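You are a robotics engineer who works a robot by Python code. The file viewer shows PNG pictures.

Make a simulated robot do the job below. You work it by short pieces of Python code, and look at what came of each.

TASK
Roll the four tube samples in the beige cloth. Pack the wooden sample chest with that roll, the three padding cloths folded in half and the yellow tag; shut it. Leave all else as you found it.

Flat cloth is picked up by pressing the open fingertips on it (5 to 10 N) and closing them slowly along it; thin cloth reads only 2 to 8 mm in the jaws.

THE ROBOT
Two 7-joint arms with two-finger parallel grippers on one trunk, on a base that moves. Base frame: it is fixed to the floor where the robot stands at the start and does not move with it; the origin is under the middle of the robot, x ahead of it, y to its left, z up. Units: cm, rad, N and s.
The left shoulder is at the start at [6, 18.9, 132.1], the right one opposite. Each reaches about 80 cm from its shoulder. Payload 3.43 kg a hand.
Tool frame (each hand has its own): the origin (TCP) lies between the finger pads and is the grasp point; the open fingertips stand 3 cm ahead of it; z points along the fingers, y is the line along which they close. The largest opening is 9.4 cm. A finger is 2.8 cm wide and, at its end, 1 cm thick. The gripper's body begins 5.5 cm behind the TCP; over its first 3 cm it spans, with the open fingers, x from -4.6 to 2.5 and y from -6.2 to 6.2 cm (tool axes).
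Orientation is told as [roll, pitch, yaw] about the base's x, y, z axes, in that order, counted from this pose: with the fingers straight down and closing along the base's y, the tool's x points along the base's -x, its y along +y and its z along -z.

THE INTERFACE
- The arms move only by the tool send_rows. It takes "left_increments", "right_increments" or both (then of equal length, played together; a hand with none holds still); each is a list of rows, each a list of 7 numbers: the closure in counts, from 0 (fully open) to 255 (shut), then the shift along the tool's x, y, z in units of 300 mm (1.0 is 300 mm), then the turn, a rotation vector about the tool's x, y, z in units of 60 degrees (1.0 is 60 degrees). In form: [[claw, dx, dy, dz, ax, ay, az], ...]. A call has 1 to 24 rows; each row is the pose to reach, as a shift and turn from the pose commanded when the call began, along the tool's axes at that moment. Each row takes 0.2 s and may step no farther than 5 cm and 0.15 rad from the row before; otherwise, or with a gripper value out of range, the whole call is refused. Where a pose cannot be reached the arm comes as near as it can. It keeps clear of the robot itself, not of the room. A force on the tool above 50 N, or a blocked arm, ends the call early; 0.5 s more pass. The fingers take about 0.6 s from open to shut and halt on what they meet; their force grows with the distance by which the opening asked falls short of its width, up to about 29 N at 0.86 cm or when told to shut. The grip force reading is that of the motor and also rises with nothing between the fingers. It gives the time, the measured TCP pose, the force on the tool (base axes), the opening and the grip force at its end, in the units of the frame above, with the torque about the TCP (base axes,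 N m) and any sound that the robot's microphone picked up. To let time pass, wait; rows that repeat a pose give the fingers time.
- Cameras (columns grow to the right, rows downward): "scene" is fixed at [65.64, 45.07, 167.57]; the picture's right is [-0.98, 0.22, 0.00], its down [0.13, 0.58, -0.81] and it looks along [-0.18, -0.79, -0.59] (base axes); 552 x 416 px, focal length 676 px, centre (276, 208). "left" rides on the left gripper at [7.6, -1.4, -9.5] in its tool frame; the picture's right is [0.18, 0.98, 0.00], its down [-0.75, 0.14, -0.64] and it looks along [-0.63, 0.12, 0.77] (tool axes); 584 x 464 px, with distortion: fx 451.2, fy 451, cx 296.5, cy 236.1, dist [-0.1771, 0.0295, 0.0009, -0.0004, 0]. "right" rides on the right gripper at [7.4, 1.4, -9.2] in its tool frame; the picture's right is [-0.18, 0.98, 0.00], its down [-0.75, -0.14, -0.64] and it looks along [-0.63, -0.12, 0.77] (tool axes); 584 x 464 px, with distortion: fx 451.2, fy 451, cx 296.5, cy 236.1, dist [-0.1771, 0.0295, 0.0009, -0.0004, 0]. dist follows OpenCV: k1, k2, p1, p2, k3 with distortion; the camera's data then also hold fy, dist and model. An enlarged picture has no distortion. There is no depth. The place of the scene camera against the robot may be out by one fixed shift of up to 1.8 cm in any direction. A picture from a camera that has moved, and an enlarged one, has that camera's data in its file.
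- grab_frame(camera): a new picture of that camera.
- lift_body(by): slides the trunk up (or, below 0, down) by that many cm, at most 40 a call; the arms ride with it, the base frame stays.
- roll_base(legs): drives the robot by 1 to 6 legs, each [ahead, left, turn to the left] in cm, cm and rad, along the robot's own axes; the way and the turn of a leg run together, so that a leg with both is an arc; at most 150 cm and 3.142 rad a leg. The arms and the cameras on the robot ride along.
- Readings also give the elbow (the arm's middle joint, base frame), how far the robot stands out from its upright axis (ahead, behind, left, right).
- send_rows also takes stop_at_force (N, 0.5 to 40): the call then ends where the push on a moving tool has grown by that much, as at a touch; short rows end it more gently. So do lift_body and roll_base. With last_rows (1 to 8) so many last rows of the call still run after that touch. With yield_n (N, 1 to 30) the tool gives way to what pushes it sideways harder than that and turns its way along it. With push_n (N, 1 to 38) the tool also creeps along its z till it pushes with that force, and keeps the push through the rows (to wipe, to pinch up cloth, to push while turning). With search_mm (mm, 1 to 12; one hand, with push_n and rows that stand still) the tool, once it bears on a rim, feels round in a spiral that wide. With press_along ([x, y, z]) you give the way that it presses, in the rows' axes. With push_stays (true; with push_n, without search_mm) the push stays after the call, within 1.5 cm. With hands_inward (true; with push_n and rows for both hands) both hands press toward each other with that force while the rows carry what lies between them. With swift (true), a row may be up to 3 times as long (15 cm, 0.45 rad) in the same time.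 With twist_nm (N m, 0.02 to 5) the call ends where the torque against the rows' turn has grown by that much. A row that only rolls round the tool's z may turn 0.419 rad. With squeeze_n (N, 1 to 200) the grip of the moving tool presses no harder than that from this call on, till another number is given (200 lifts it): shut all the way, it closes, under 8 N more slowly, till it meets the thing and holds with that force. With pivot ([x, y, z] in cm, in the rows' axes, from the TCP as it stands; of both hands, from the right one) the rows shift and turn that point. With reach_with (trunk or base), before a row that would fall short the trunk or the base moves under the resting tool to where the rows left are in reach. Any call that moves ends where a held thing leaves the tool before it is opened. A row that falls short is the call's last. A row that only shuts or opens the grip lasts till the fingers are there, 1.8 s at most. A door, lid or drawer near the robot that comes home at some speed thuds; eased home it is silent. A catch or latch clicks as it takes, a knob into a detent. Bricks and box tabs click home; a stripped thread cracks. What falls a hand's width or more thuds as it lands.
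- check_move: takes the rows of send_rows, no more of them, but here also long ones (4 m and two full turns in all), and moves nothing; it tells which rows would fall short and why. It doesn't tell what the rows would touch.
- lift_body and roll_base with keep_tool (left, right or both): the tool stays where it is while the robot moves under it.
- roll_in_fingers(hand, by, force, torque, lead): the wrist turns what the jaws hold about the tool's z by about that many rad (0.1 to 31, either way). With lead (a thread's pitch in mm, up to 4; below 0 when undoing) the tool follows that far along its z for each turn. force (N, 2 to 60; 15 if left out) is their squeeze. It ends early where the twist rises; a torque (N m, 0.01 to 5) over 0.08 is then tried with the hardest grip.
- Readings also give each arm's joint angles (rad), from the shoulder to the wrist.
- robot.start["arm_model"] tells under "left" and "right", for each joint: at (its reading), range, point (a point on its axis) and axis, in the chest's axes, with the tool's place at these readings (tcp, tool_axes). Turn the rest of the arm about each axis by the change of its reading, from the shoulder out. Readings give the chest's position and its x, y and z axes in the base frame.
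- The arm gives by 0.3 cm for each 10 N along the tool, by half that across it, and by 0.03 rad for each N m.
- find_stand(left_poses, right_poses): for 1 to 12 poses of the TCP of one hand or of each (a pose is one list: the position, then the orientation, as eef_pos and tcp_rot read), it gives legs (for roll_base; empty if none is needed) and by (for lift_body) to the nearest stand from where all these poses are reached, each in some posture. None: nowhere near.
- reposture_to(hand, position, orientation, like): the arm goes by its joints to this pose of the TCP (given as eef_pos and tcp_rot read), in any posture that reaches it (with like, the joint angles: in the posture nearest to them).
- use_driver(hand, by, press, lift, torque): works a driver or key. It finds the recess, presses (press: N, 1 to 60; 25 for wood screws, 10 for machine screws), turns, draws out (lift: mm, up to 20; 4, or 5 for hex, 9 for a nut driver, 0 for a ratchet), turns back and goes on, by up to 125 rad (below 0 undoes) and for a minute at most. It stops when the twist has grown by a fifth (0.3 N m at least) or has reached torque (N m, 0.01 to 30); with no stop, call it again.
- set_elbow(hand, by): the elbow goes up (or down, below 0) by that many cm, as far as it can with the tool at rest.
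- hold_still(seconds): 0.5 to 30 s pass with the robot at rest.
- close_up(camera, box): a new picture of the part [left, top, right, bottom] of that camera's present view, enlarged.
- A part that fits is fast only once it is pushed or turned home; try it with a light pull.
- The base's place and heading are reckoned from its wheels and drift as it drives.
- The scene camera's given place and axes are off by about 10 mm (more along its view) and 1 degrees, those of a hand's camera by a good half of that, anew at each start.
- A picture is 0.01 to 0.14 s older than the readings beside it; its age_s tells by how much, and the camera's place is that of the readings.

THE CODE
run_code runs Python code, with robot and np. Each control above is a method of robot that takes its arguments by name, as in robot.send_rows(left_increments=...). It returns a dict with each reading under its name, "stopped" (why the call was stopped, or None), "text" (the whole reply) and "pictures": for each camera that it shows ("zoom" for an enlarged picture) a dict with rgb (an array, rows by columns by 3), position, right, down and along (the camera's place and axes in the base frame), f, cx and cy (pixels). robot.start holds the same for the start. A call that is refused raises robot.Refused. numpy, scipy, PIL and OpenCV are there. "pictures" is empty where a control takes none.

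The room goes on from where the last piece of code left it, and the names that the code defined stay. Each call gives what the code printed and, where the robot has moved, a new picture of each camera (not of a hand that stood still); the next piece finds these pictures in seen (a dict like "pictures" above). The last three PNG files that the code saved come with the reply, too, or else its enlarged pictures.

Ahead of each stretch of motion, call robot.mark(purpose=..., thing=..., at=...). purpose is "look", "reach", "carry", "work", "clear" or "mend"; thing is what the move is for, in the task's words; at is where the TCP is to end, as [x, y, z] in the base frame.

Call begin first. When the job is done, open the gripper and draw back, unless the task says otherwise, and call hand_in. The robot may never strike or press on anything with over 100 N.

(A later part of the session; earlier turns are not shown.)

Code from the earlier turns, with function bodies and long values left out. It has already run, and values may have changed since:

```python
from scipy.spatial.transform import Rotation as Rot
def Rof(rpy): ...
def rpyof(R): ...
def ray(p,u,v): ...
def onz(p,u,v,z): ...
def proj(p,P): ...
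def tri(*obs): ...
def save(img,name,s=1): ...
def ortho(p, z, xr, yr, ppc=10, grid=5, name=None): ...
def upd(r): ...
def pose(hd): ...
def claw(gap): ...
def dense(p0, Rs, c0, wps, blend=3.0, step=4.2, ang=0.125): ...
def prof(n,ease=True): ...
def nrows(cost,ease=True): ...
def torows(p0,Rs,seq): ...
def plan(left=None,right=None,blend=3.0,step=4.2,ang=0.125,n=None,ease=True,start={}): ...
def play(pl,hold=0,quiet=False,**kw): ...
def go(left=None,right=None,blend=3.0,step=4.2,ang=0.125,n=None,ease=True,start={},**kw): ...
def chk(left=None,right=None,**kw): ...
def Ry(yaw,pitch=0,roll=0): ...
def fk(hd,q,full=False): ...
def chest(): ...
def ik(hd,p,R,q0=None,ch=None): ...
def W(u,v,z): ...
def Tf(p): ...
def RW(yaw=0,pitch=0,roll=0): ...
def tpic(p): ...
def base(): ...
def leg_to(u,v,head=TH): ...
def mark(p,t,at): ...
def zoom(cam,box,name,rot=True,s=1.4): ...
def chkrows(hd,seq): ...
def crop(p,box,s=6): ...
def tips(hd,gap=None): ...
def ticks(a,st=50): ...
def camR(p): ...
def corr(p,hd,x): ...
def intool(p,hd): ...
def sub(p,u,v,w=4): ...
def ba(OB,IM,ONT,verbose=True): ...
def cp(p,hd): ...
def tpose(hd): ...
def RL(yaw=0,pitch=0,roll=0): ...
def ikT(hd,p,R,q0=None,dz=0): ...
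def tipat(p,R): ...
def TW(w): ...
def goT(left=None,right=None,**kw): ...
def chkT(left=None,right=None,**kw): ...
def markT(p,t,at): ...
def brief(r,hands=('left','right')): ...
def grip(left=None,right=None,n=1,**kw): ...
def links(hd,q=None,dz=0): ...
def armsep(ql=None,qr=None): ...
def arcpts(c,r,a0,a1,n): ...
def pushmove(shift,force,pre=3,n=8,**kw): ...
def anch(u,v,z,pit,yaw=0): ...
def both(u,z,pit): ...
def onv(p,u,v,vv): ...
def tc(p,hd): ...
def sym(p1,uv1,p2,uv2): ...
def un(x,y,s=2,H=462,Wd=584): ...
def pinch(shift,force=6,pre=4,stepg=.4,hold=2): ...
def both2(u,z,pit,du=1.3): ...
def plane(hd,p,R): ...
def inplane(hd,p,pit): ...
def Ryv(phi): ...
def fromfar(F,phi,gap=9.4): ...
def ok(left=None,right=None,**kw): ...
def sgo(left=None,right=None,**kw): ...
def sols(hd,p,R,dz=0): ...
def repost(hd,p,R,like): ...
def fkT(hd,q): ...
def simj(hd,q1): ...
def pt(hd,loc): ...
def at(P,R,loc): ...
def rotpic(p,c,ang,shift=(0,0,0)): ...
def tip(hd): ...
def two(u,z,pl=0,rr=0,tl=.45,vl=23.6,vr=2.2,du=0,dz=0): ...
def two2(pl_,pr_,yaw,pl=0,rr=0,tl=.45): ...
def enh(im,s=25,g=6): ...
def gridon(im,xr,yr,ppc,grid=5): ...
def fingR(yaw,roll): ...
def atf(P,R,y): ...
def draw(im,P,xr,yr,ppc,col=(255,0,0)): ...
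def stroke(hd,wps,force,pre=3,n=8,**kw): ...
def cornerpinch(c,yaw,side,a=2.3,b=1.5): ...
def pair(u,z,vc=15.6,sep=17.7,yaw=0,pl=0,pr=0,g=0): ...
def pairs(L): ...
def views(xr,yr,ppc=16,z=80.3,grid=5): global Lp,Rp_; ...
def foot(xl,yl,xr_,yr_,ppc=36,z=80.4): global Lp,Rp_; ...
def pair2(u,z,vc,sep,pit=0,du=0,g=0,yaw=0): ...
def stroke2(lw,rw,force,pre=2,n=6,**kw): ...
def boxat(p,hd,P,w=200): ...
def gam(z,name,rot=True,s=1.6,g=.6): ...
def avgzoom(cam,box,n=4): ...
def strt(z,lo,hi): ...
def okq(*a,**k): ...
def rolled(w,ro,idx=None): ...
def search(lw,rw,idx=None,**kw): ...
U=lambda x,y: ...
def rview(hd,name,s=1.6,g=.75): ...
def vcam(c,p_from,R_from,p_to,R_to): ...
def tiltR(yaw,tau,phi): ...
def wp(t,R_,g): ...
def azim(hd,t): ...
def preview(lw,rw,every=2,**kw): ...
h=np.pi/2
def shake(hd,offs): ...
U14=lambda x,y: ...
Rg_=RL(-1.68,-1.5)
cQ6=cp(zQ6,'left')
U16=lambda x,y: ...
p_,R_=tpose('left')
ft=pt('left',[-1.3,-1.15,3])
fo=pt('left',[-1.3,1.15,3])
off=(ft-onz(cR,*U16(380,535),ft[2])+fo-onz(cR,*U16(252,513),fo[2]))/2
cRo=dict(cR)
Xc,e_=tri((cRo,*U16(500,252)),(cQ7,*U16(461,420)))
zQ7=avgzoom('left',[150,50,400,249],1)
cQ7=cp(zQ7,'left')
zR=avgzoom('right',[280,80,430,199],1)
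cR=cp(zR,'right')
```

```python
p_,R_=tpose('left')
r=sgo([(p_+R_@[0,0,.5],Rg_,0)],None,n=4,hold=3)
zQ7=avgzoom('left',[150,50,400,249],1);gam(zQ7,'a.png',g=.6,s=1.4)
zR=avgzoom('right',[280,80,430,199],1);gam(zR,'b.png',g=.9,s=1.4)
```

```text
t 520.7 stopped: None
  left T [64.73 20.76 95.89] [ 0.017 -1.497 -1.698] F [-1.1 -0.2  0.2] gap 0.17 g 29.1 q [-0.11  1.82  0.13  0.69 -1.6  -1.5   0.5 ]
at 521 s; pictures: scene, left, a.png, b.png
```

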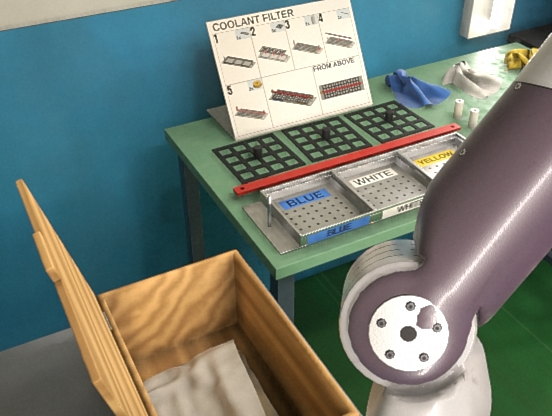

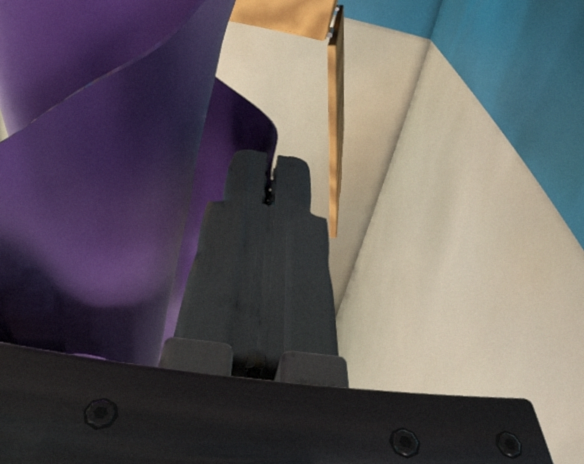

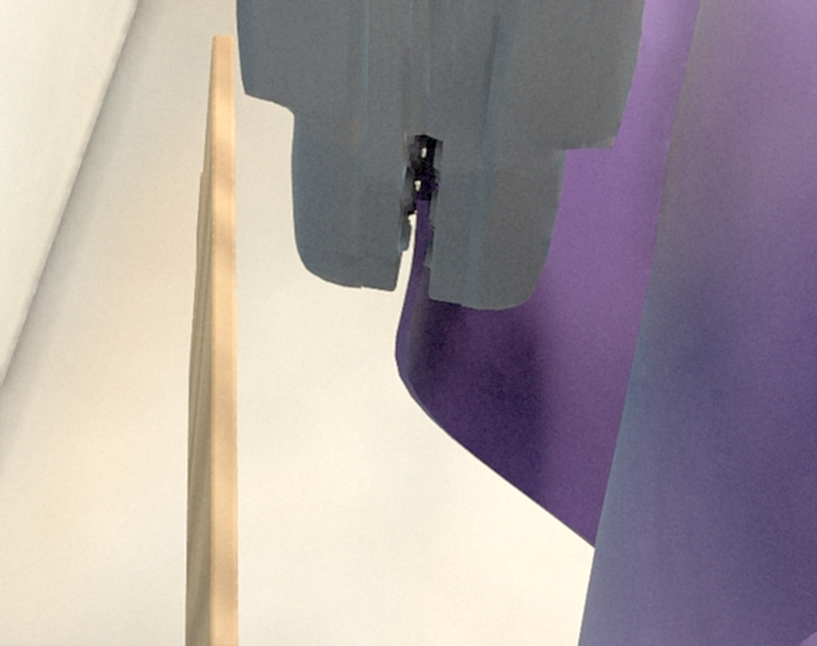

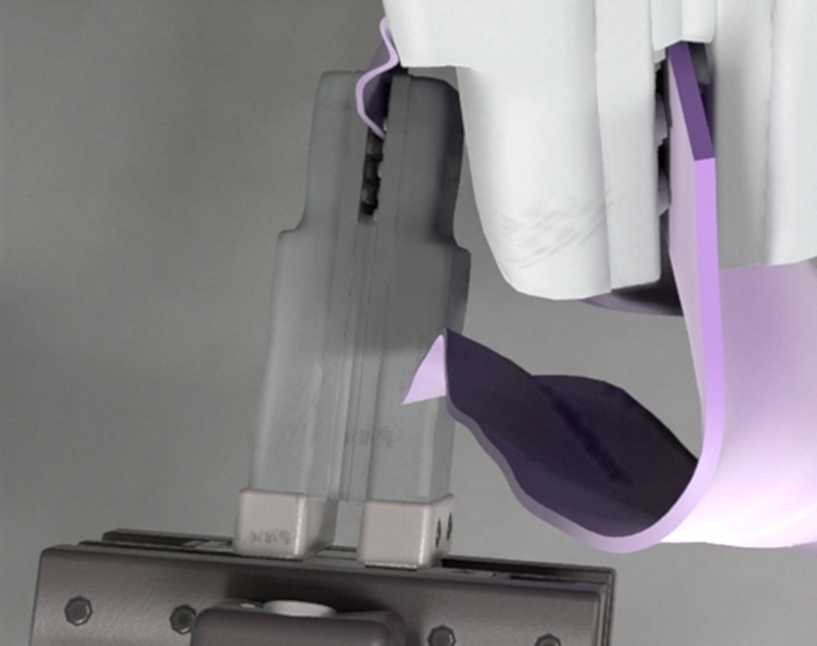

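```python
al_=azim('left',[51,40]);ar2=azim('right',[52,14]);print(al_,ar2)
def Rmix(yaw,pit,tau,phi): return Rot.from_rotvec(-tau*np.array([-np.sin(phi),np.cos(phi),0])).as_matrix()@RL(yaw,pit)
rw=[wp([57,17,119],Rmix(-.7,.3,.1,ar2),0),wp([54.5,15.5,117.5],Rmix(.1,.1,.1,ar2),0),wp([52,14.5,117],Rmix(.9,0,.05,ar2),0),wp([50,14,117],RL(h,0),0)]
lw=[wp([61,26,98.5],tiltR(-1.62,1.15,-1.4),0),wp([56,34,104],tiltR(-h,.65,-.7),0),wp([52.5,38,110],tiltR(-h,.35,al_),0),wp([50,40.5,117],RL(-h,0),0)]
preview(lw,rw,step=3)
```

```text
-0.21379094233603088 0.18478065961570805
0 d 27.0 sep 26.5 [-0.1   1.74  0.18  0.77 -1.61 -1.47  0.43] [0.03 0.28 0.18 1.95 0.69 0.87 0.85]
2 d 25.2 sep 27.2 [-0.06  1.48  0.34  1.04 -1.59 -1.35  0.22] [-0.    0.32  0.17  1.9   0.56  0.89  0.77]
4 d 23.7 sep 26.5 [-0.01  1.27  0.46  1.26 -1.53 -1.23  0.02] [-0.05  0.35  0.17  1.87  0.43  0.89  0.68]
6 d 22.7 sep 25.5 [ 0.02  1.09  0.55  1.44 -1.44 -1.12 -0.16] [-0.09  0.37  0.17  1.86  0.3   0.88  0.59]
8 d 22.3 sep 24.8 [ 0.02  0.92  0.63  1.59 -1.32 -1.01 -0.31] [-0.13  0.34  0.19  1.89  0.22  0.83  0.45]
10 d 22.1 sep 24.3 [ 0.    0.76  0.69  1.72 -1.16 -0.91 -0.46] [-0.16  0.3   0.21  1.94  0.14  0.76  0.3 ]
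12 d 22.2 sep 24.0 [-0.03  0.61  0.76  1.84 -0.97 -0.82 -0.61] [-0.19  0.25  0.23  2.    0.05  0.68  0.16]
14 d 22.7 sep 24.0 [-0.08  0.46  0.82  1.93 -0.73 -0.75 -0.78] [-0.21  0.22  0.25  2.05  0.01  0.62 -0.02]
16 d 23.2 sep 24.0 [-0.14  0.32  0.84  2.03 -0.51 -0.66 -0.92] [-0.21  0.19  0.26  2.09 -0.    0.58 -0.26]
18 d 23.6 sep 24.0 [-0.2   0.18  0.79  2.11 -0.37 -0.44 -0.99] [-0.21  0.16  0.27  2.13 -0.    0.54 -0.5 ]
20 d 24.3 sep 24.3 [-0.26  0.05  0.74  2.15 -0.13 -0.18 -1.18] [-0.2   0.13  0.28  2.17  0.    0.52 -0.75]
22 d 25.0 sep 24.9 [-0.26  0.03  0.59  2.18 -0.1   0.1  -1.22] [-0.2   0.12  0.28  2.18  0.01  0.53 -1.  ]
24 d 25.8 sep 25.9 [-0.22  0.02  0.48  2.14 -0.    0.41 -1.35] [-0.2   0.12  0.28  2.19  0.    0.54 -1.24]
26 d 26.5 sep 26.5 [-0.21  0.03  0.43  2.11 -0.    0.58 -1.37] [-0.2   0.11  0.28  2.2  -0.    0.55 -1.37]
ok True
at 521 s; pictures: scene
```

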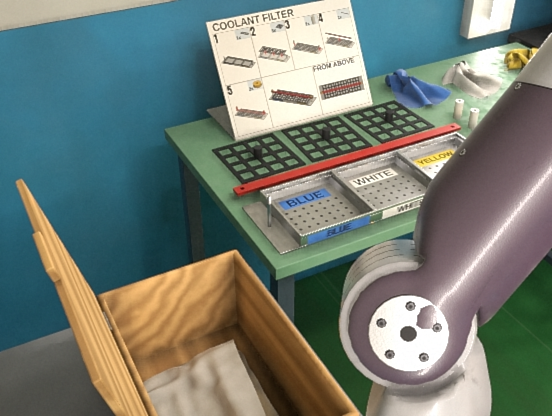

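```python
rw=[wp([57.5,17,120],Rmix(-.7,.3,.1,ar2),0),wp([56,15.5,119.5],Rmix(.1,.1,.1,ar2),0),wp([54,14.5,119],Rmix(.9,0,.05,ar2),0),wp([52,14,119],RL(h,0),0)]
lw=[wp([62,26,100],tiltR(-1.62,1.15,-1.4),0),wp([58,34,106],tiltR(-h,.65,-.7),0),wp([55,38,112],tiltR(-h,.35,al_),0),wp([52.6,41,119],RL(-h,0),0)]
markT('work','spread the purple padding cloth',lw[-1][0])
r=sgo(lw,rw,step=3)
r=upd(robot.hold_still(seconds=1.0))
Lp=rview('left','a.png',1.4);Rp_=rview('right','b.png',1.4)
```

```text
t 527.4 stopped: None
  left T [ 52.59  41.03 122.07] [ 0.001  0.002 -1.572] F [0.1 0.2 0.2] gap 0.17 g 29.3 q [-0.17  0.4  -0.24  2.36 -0.    0.63 -1.4 ]
  right T [ 52.02  14.05 122.01] [-0.002 -0.004  1.575] F [ 0.  -0.3  0.2] gap 0.2 g 28.8 q [-0.18  0.11  0.27  2.1   0.    0.65 -1.39]
at 529 s; pictures: scene, right, left, a.png, b.png
```

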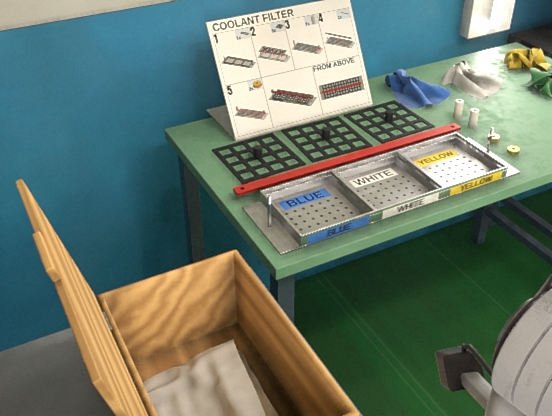

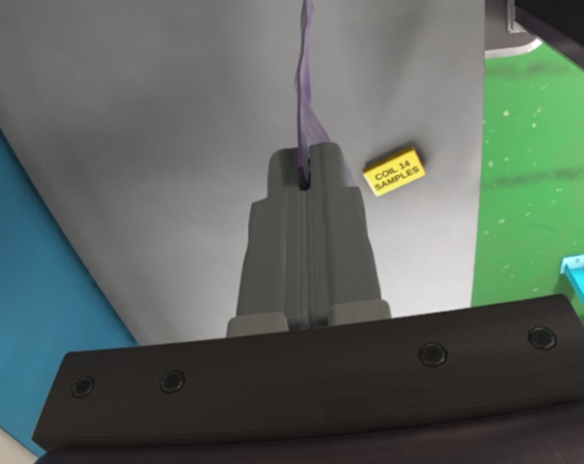

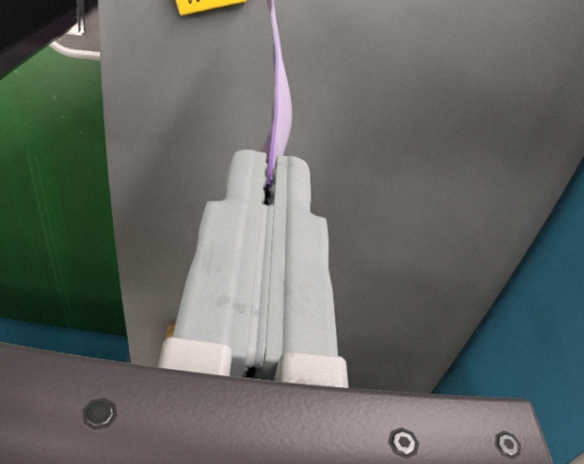

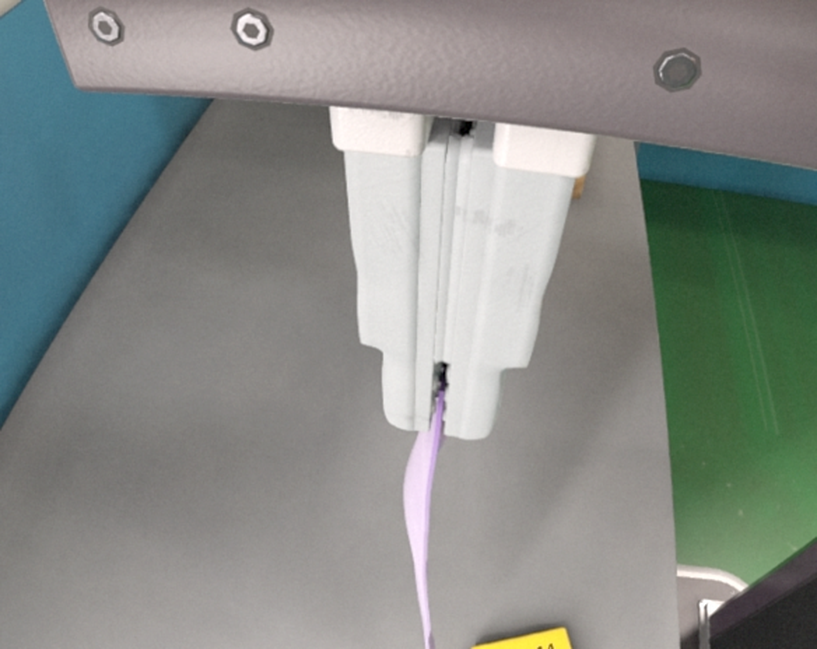

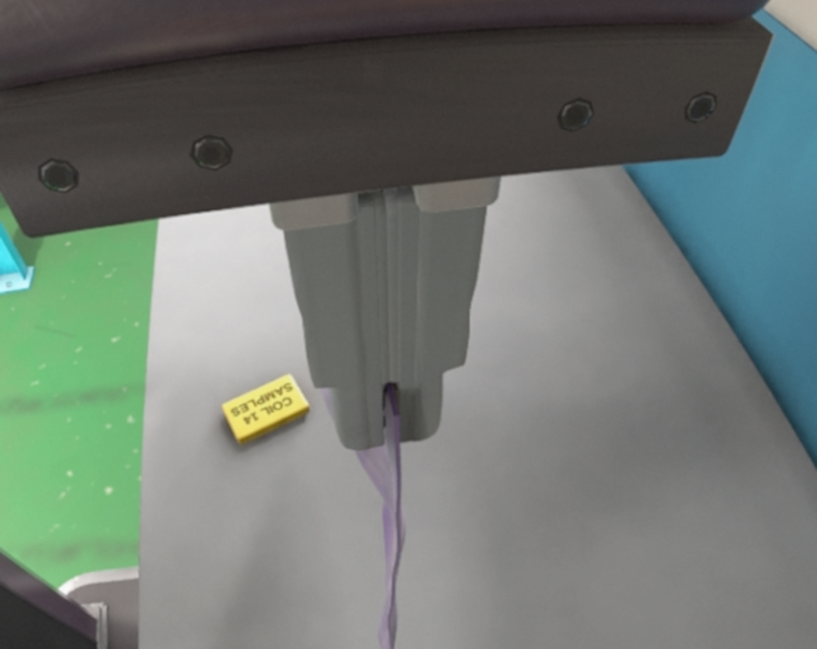

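```python
def flat2(u,z,vc,sep=27.2,tau=0,du=.6,g=0,dz=0):
    return wp([u+du/2,vc+sep/2,z],tiltR(-h,tau,0),g),wp([u-du/2,vc-sep/2,z+dz],tiltR(h,tau,0),g)
lw,rw=pairs([flat2(51,126,21.2)])
markT('carry','purple padding cloth to the chest',[47,-21.4,129])
r=sgo(lw,rw,step=3)
r=upd(robot.roll_base(legs=[leg_to(12,-29.0)]));brief(r);print(Tf([*base()[:2],0]),base())
r=upd(robot.hold_still(seconds=0.6))
Lp=rview('left','a.png',1.4);Rp_=rview('right','b.png',1.4)
```

```text
t 530.9 stopped: None
  left T [ 51.23  34.78 128.99] [-0.002 -0.003 -1.57 ] F [0.  0.5 0.2] gap 0.17 g 29.2 q [-0.37  0.29 -0.31  2.26  0.    0.89 -1.2 ]
  right T [ 50.63   7.56 128.98] [0.001 0.002 1.571] F [-0.3 -0.1 -0.1] gap 0.2 g 29.3 q [ 0.03 -0.04  0.17  2.11 -0.    0.9  -1.6 ]
t 534.4 stopped: None
  left T [ 47.12 -20.62 128.99] [-0.002 -0.006 -1.577] F [-0.2  0.5  0.4] gap 0.17 g 29.6 q [-0.37  0.29 -0.31  2.26  0.    0.89 -1.2 ]
  right T [ 46.38 -47.85 129.03] [0.001 0.002 1.565] F [-0.1  0.   0.1] gap 0.2 g 28.5 q [ 0.03 -0.03  0.17  2.11 -0.    0.9  -1.6 ]
[ 11.987 -28.061   0.   ] [ 18.87  -23.98    0.257]
at 535 s; pictures: scene, right, left, a.png, b.png
```

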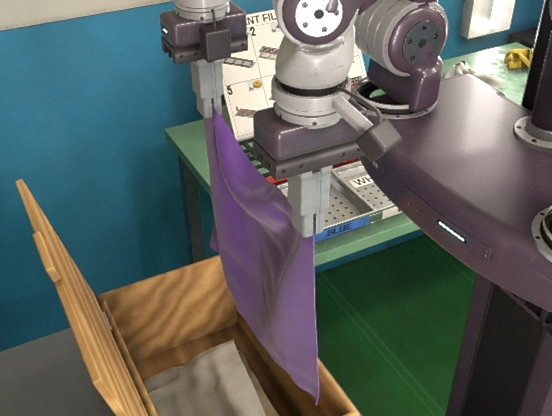

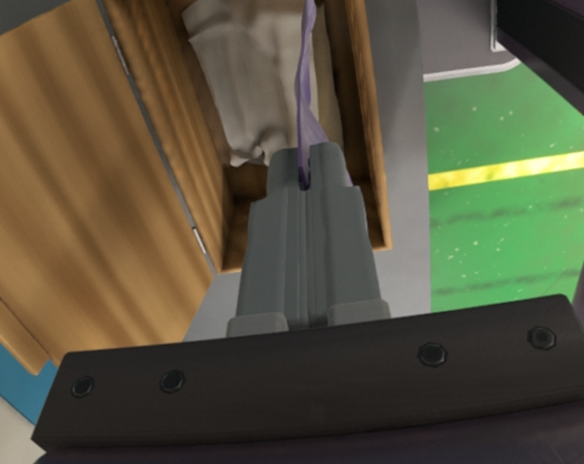

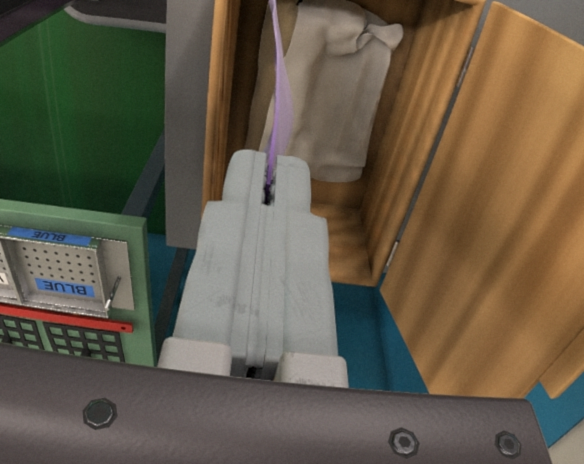

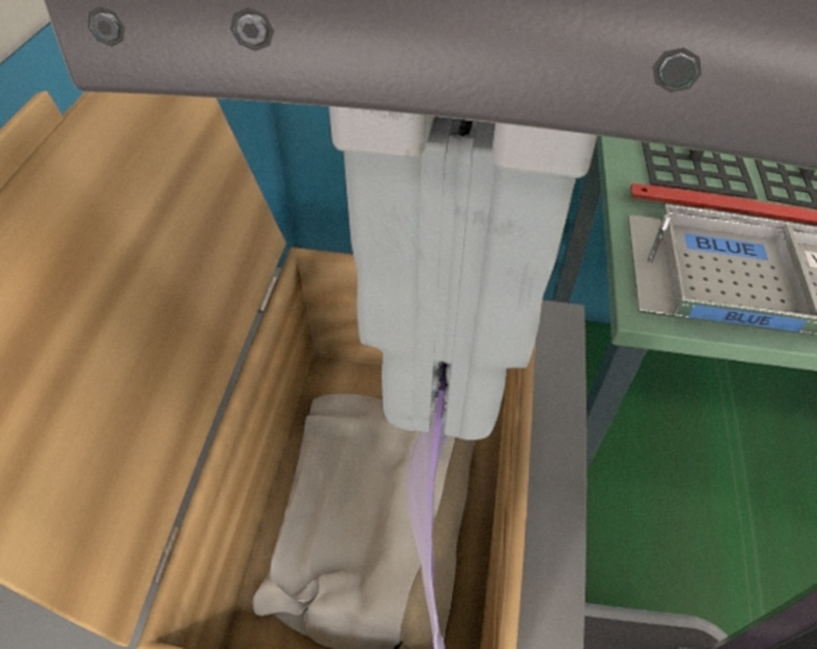

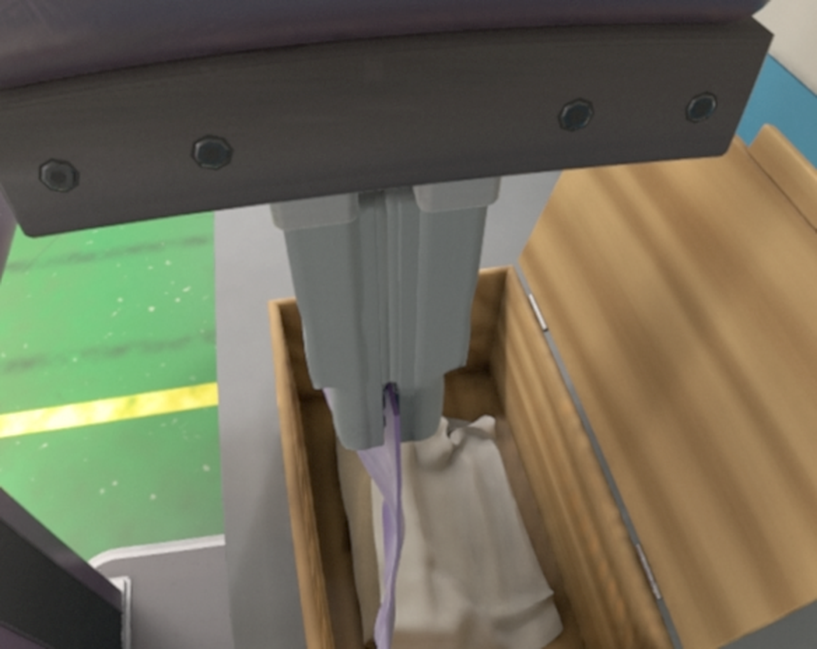

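```python
a=ortho(cp(Lp,'left'),97,(36,70),(-60,-10),13,2);b=ortho(cp(Rp_,'right'),97,(36,70),(-60,-10),13,2);save(np.hstack([a,b]),'a.png')
zs=zoom('scene',[120,90,420,416],'b.png',False,1.8);cS=tpic(zs);print(zs['rgb'].shape)
print(proj(cS,[tip('left'),tip('right'),[40.9,-53.4,97],[64,-53.4,97],[40.9,-16.8,97]])*1.8)
```

```text
(416, 552, 3)
[[570.5   296.166]
 [346.089  37.271]
 [412.254 351.055]
 [ 95.29  454.181]
 [693.078 723.411]]
at 535 s; pictures: a.png, b.png
```

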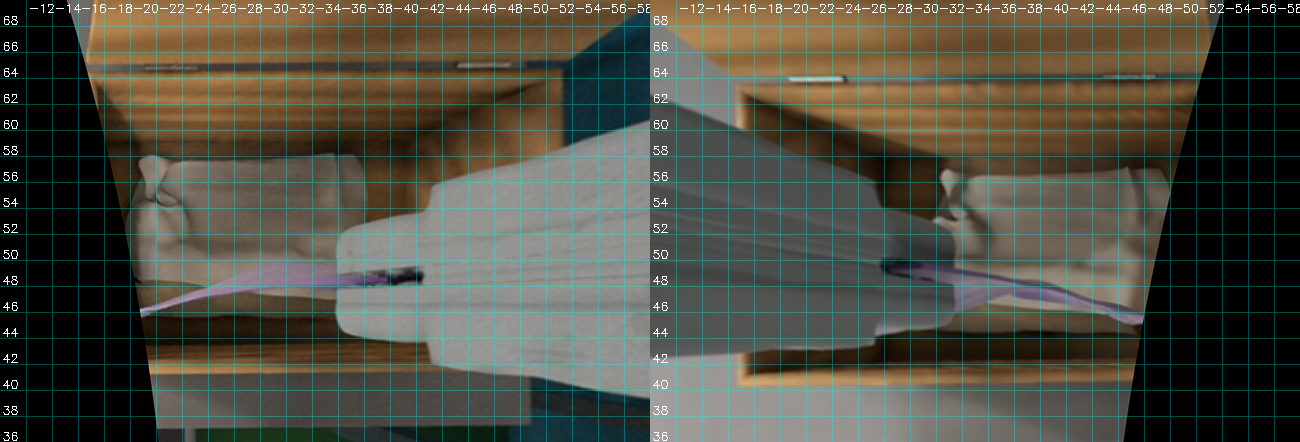

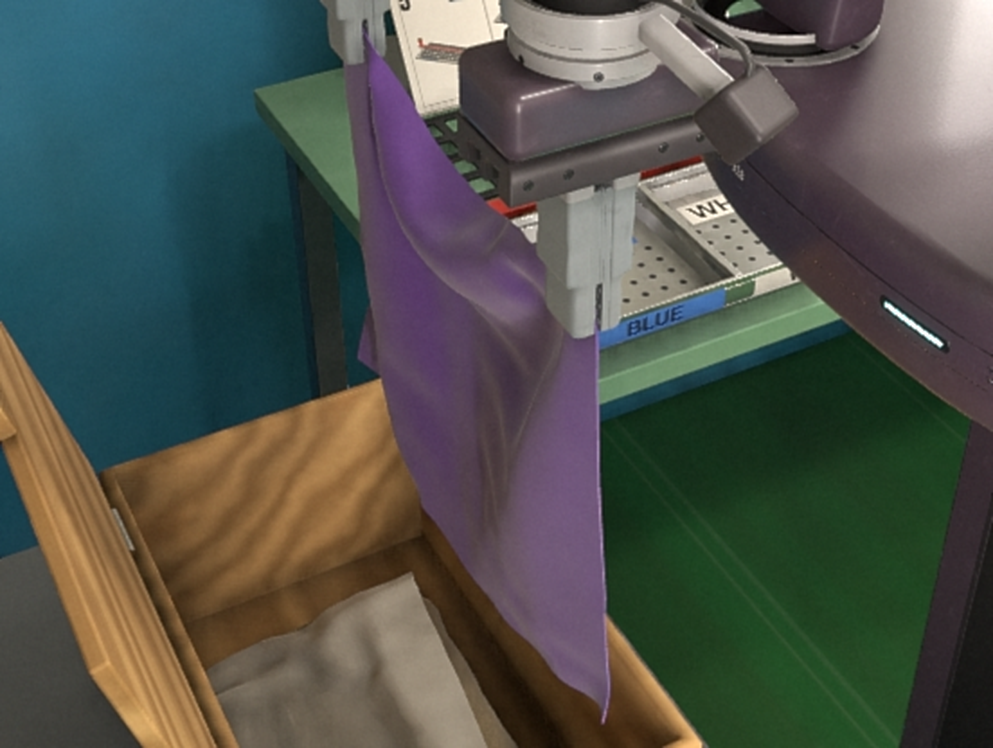

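```python
vc=-35.05;S_=28.1
L_=[flat2(45.6,122,vc,S_,0,.8),flat2(45.0,113.2,vc,S_,0,.8),flat2(47.3,110.2,vc,S_,0,.8),flat2(52,105.8,vc,S_,.05,.8),flat2(56.5,100.8,vc,S_,.15,.8),flat2(59.6,94.3,vc,S_,.25,.8)]
lw,rw=pairs(L_)
l_,r_=search(lw,rw,range(5),step=2.5,blend=1.5)
markT('work','fold the purple padding cloth in half in the chest',lw[-1][0])
preview(l_,r_,every=4,step=2.5,blend=1.5)
```

```text
rolls 0 0
0 d 27.4 sep 27.4 [-0.38  0.3  -0.29  2.28  0.    0.85 -1.19] [ 0.04 -0.03  0.19  2.13 -0.    0.85 -1.61]
4 d 28.1 sep 28.1 [-0.4   0.43 -0.18  2.39 -0.    0.49 -1.16] [ 0.07  0.07  0.36  2.21  0.    0.5  -1.65]
8 d 28.1 sep 28.1 [-0.36  0.69 -0.11  2.25 -0.03  0.29 -1.18] [ 0.06  0.34  0.46  2.03  0.01  0.29 -1.65]
12 d 28.1 sep 28.1 [-0.32  0.92 -0.03  2.01 -0.41  0.12 -0.84] [ 0.06  0.6   0.51  1.79  0.09  0.1  -1.73]
16 d 28.1 sep 28.1 [-0.31  0.73  0.79  1.33 -0.91  0.1  -0.35] [ 0.05  0.9   0.4   1.71 -0.13 -0.12 -1.51]
ok True
at 535 s; pictures: scene
```

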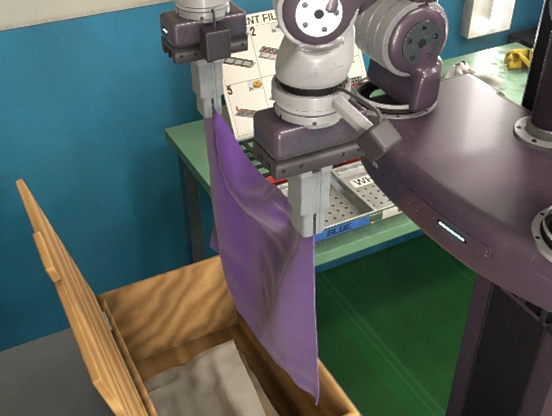

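```python
def flat2(u,z,vc,sep=27.2,tau=0,du=.6,g=0,dz=0):
    tl=[u+du/2,vc+sep/2,z];tr=[u-du/2,vc-sep/2,z+dz]
    return wp(tl,tiltR(-h,tau,azim('left',tl)),g),wp(tr,tiltR(h,tau,azim('right',tr)),g)
L_=[flat2(45.6,122,vc,S_,0,.8),flat2(45.0,113.2,vc,S_,0,.8),flat2(47.3,110.2,vc,S_,0,.8),flat2(52,105.8,vc,S_,.03,.8),flat2(56.5,100.8,vc,S_,.1,.8),flat2(59.4,94.5,vc,S_,.2,.8)]
lw,rw=pairs(L_)
l_,r_=search(lw,rw,range(5),step=2.5,blend=1.5)
r=sgo(l_,r_,step=2.5,blend=1.5)
Lp=rview('left','a.png',1.4,.6);Rp_=rview('right','b.png',1.4,.6)
zs=zoom('scene',[100,230,350,416],'c.png',False,1.6)
```

```text
rolls 0 0
t 539.3 stopped: None
  left T [ 59.27 -20.87  97.45] [ 0.192 -0.054 -1.574] F [-0.2  0.1  0.4] gap 0.17 g 29.0 q [-0.27  1.11  0.    1.84  0.03 -0.02 -1.32]
  right T [ 58.41 -49.09  97.48] [-0.197  0.008  1.57 ] F [-0.3 -0.   0.3] gap 0.2 g 29.1 q [ 0.04  0.81  0.55  1.6  -0.07 -0.01 -1.55]
at 539 s; pictures: scene, right, left, a.png, b.png, c.png
```

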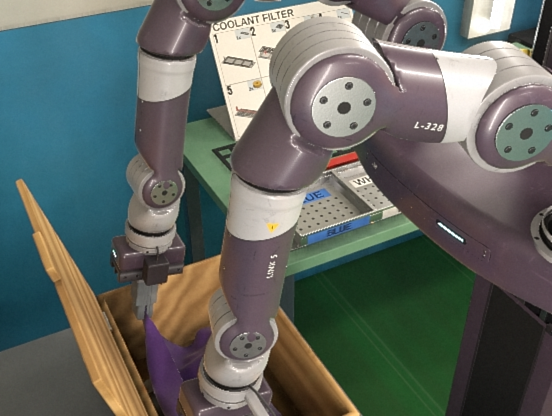

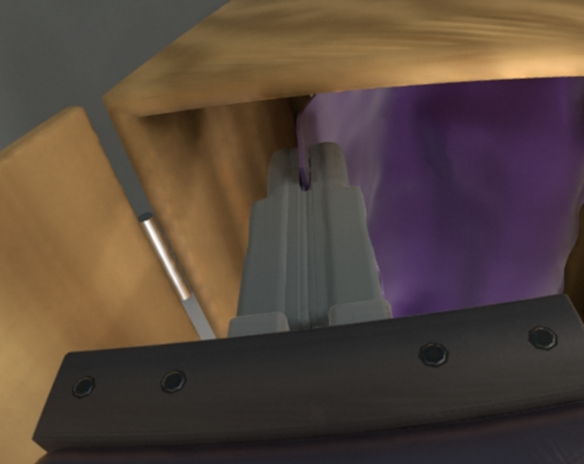

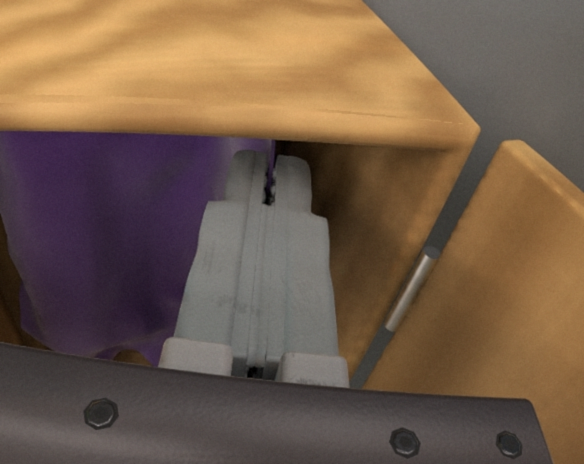

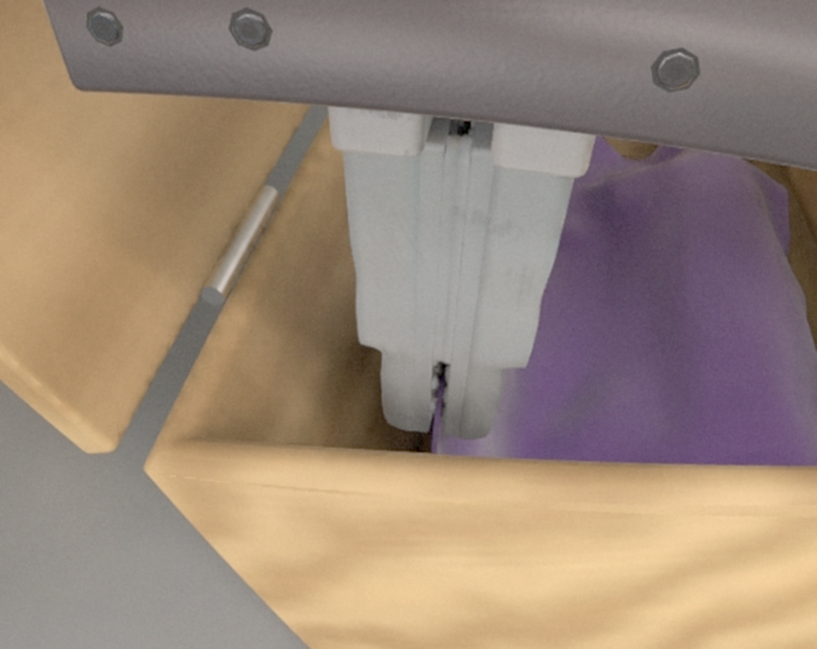

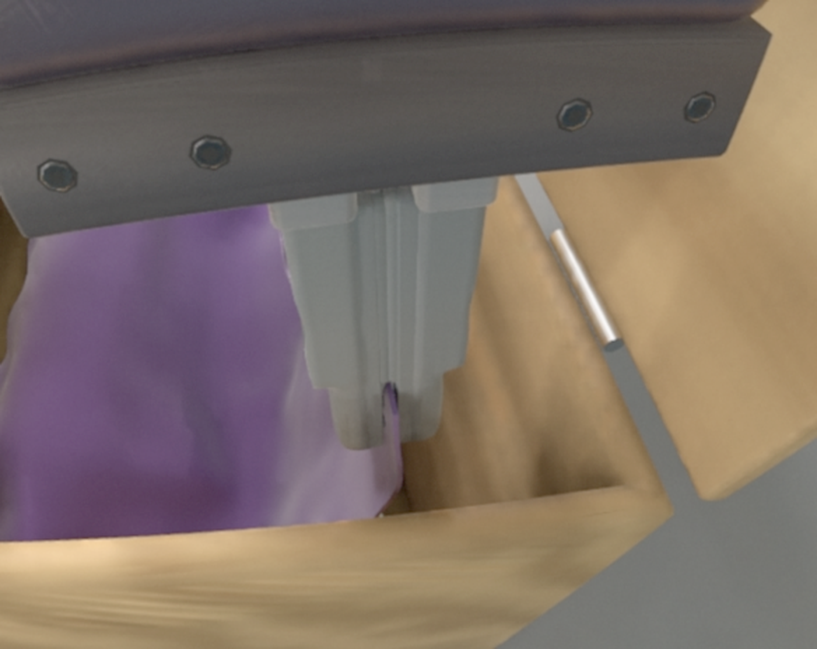

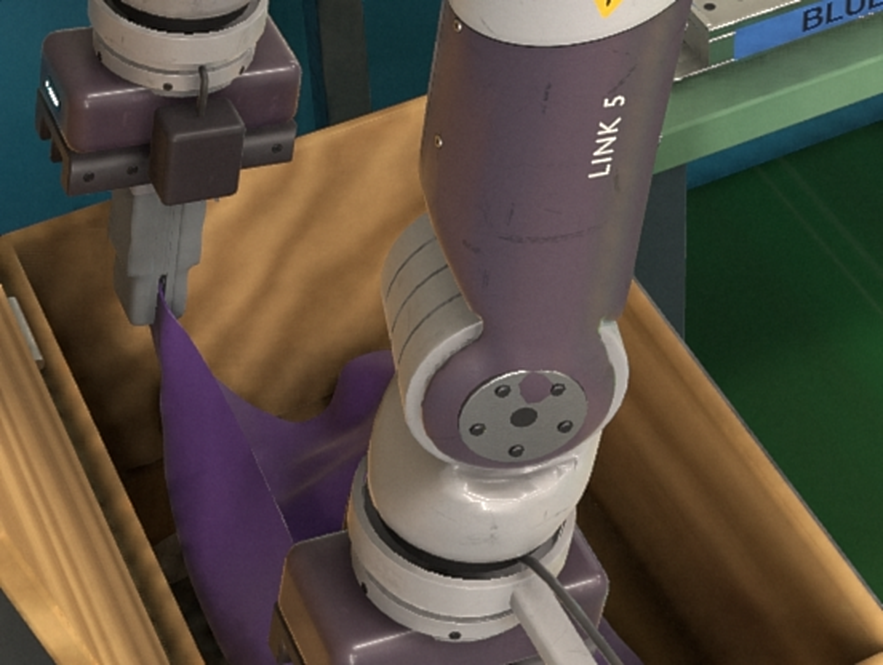

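```python
def gm(im,g=.6): return (255*(im/255.)**g).astype(np.uint8)
a=ortho(cp(Lp,'left'),85,(40,65),(-56,-14),16,2);b=ortho(cp(Rp_,'right'),85,(40,65),(-56,-14),16,2);save(gm(np.hstack([a,b])),'a.png')
zA=avgzoom('left',[0,215,190,366],3);gam(zA,'b.png',g=.6,s=1.6)
```

```text
at 539 s; pictures: a.png, b.png
```

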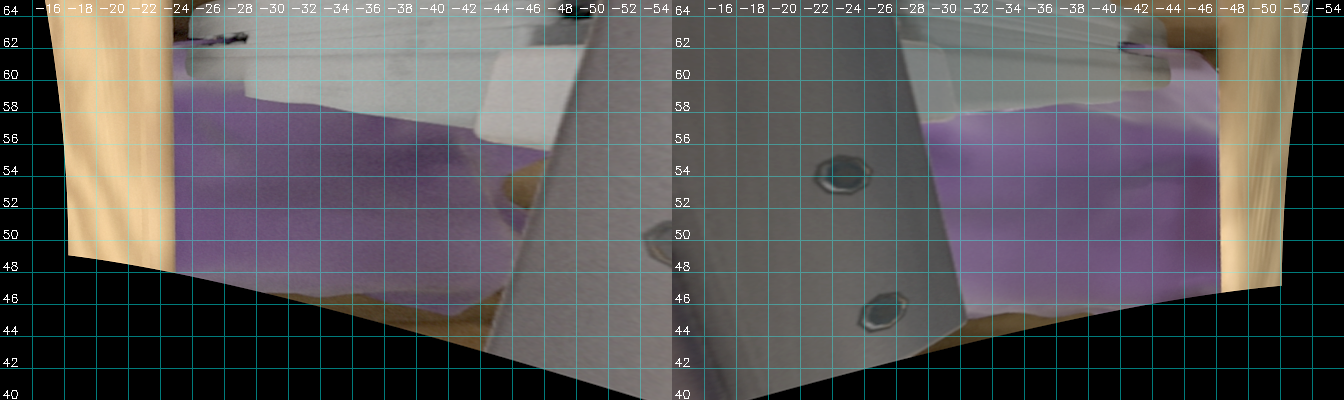

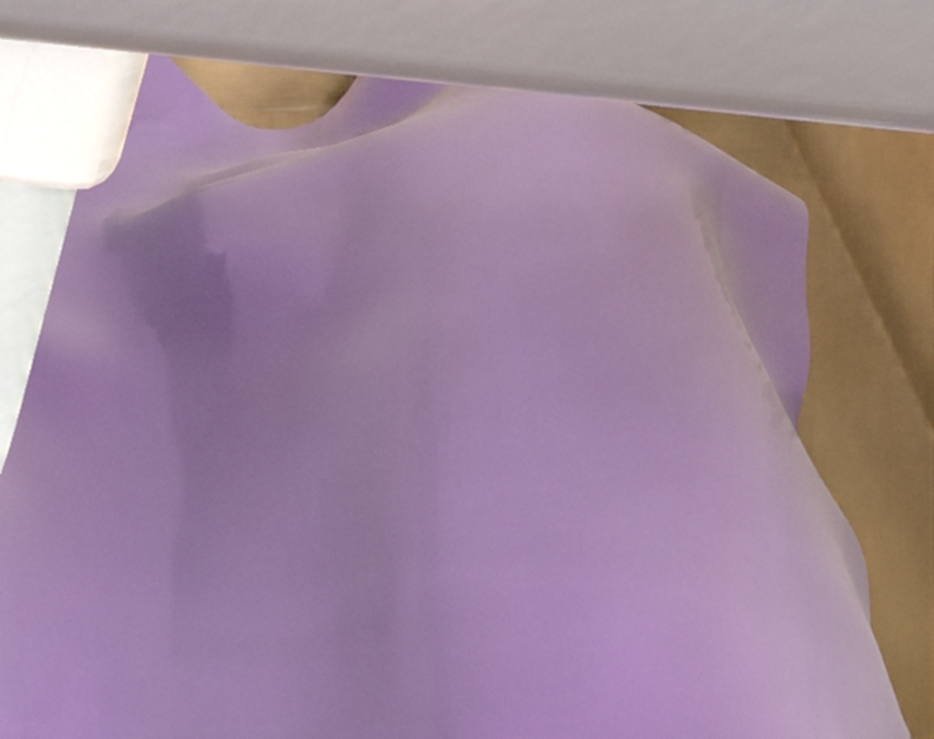

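```python
L_=[flat2(55,94.6,vc,S_,.08,.6),flat2(50,92.3,vc,S_,0,.4),flat2(46.8,89.6,vc,S_,0,.2)]
lw,rw=pairs(L_)
l_,r_=search(lw,rw,range(2),step=2.3,blend=1.5)
markT('work','fold the purple padding cloth in half in the chest',lw[-1][0])
r=sgo(l_,r_,step=2.3,blend=1.5)
Lp=rview('left','a.png',1.4,.6);Rp_=rview('right','b.png',1.4,.6)
zs=zoom('scene',[100,230,350,416],'c.png',False,1.6)
```

```text
rolls 0 0
t 541.5 stopped: None
  left T [ 46.88 -20.94  92.63] [ 0.003  0.    -1.57 ] F [0.  0.5 0.5] gap 0.17 g 29.4 q [-0.38  1.14  0.15  1.98  0.01 -0.13 -1.2 ]
  right T [ 46.71 -49.13  92.51] [-0.007  0.003  1.566] F [-0.1 -0.2  0.4] gap 0.2 g 29.0 q [ 0.06  0.83  0.72  1.69  0.03 -0.1  -1.67]
at 541 s; pictures: scene, right, left, a.png, b.png, c.png
```

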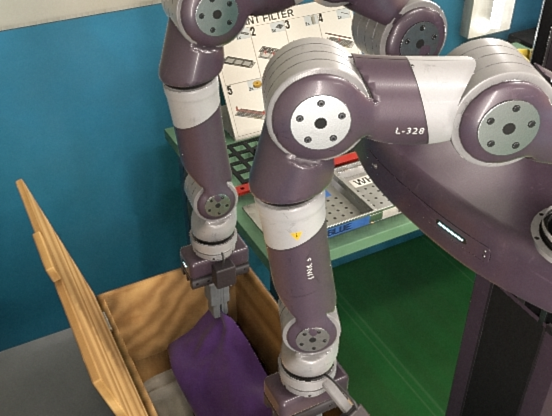

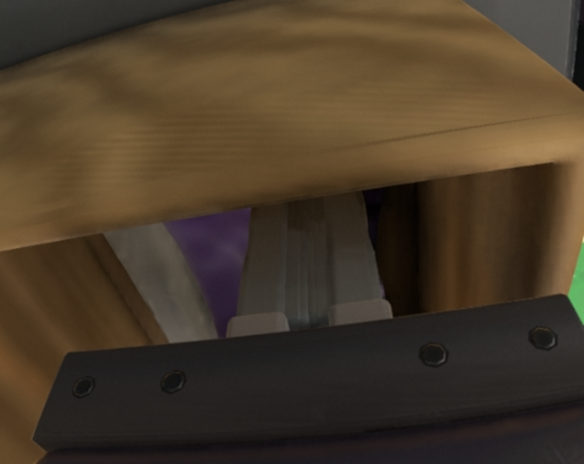

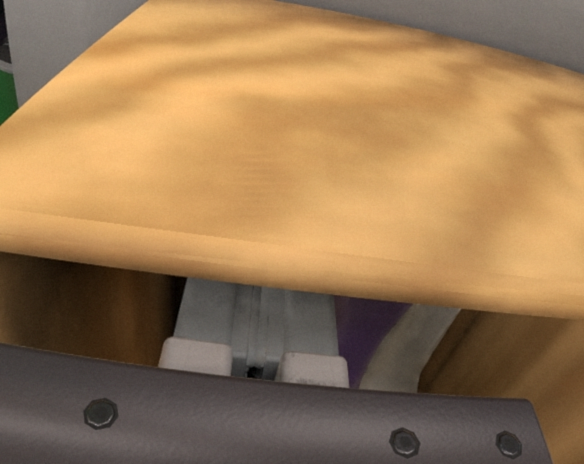

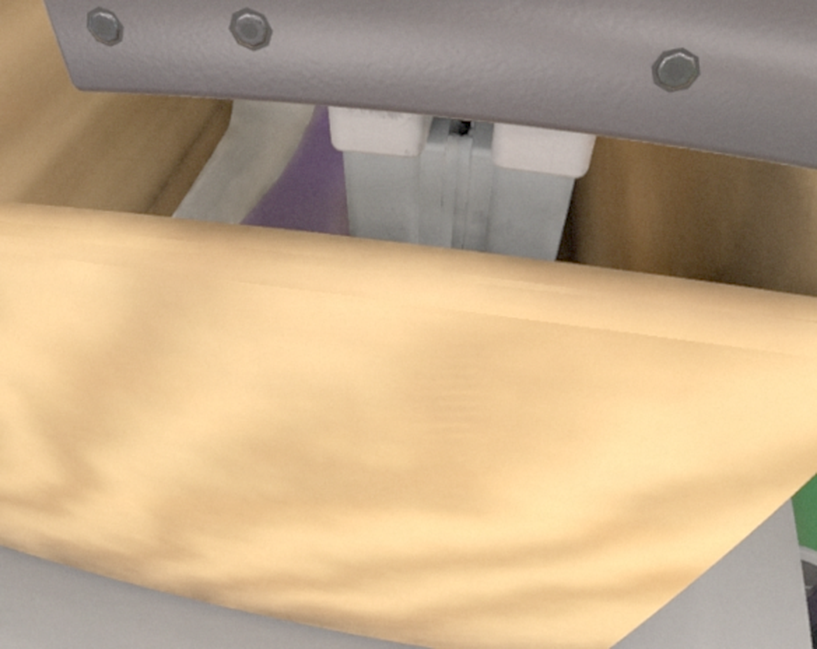

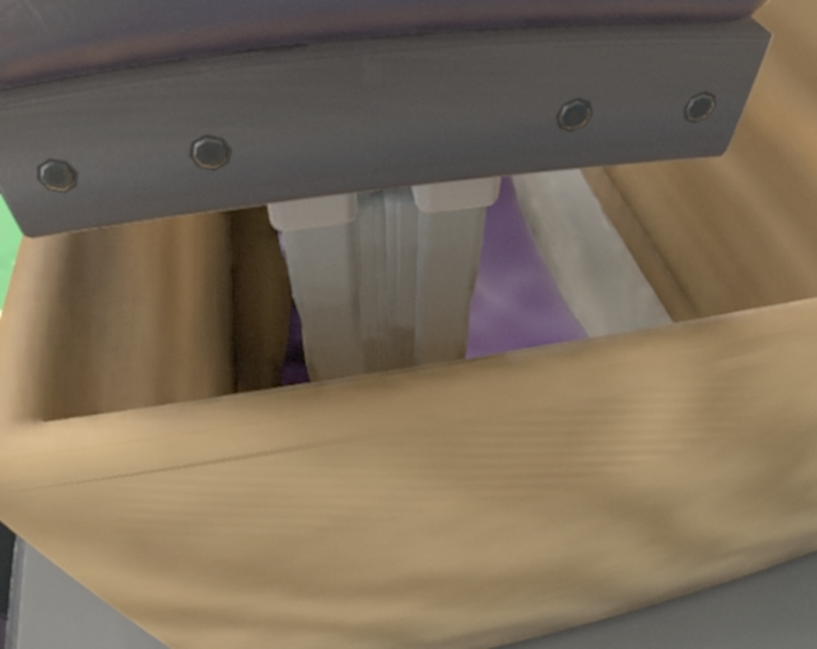

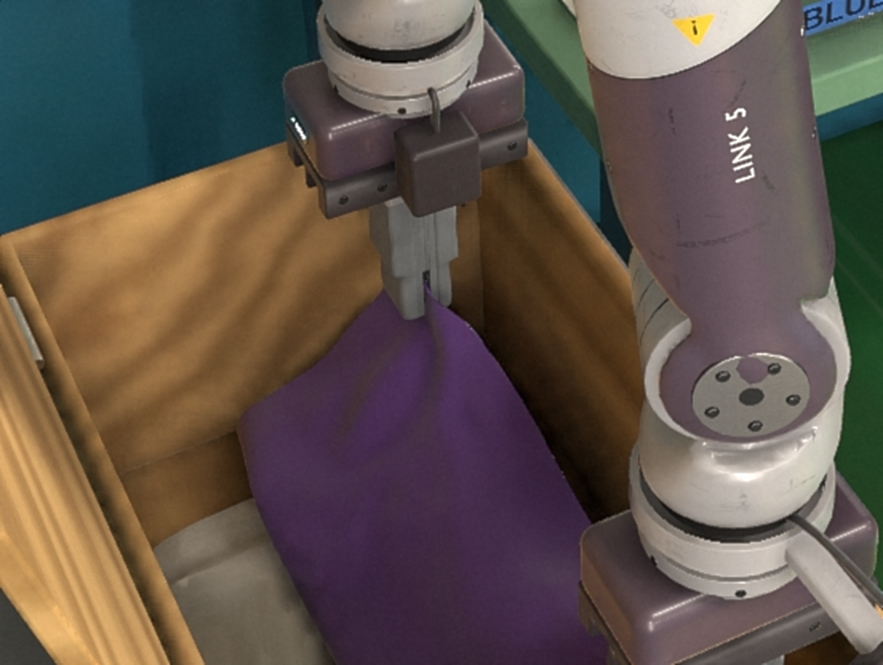

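```python
a=ortho(cp(Lp,'left'),83.5,(40,65),(-56,-14),16,2);b=ortho(cp(Rp_,'right'),83.5,(40,65),(-56,-14),16,2);save(gm(np.hstack([a,b])),'a.png')
cS=tpic(zs);print(proj(cS,[tip('right'),[63.9,-53.4,97]])*1.6)
def shiftcam(c,P,xy):
    o,d=ray(c,*xy);P=np.array(P,float);X_=o+d*((P-o)@d);c2=dict(c);c2['position']=np.array(c['position'])+(P-X_);return c2
US=lambda x,y:((x+.5)/1.6-.5,(y+.5)/1.6-.5)
cS2=shiftcam(cS,tip('right'),US(428,313))
save(gm(ortho(cS2,84,(40,65),(-56,-24),22,2)),'b.png')
```

```text
[[400.883 267.797]
 [-14.823 211.599]]
at 541 s; pictures: a.png, b.png
```

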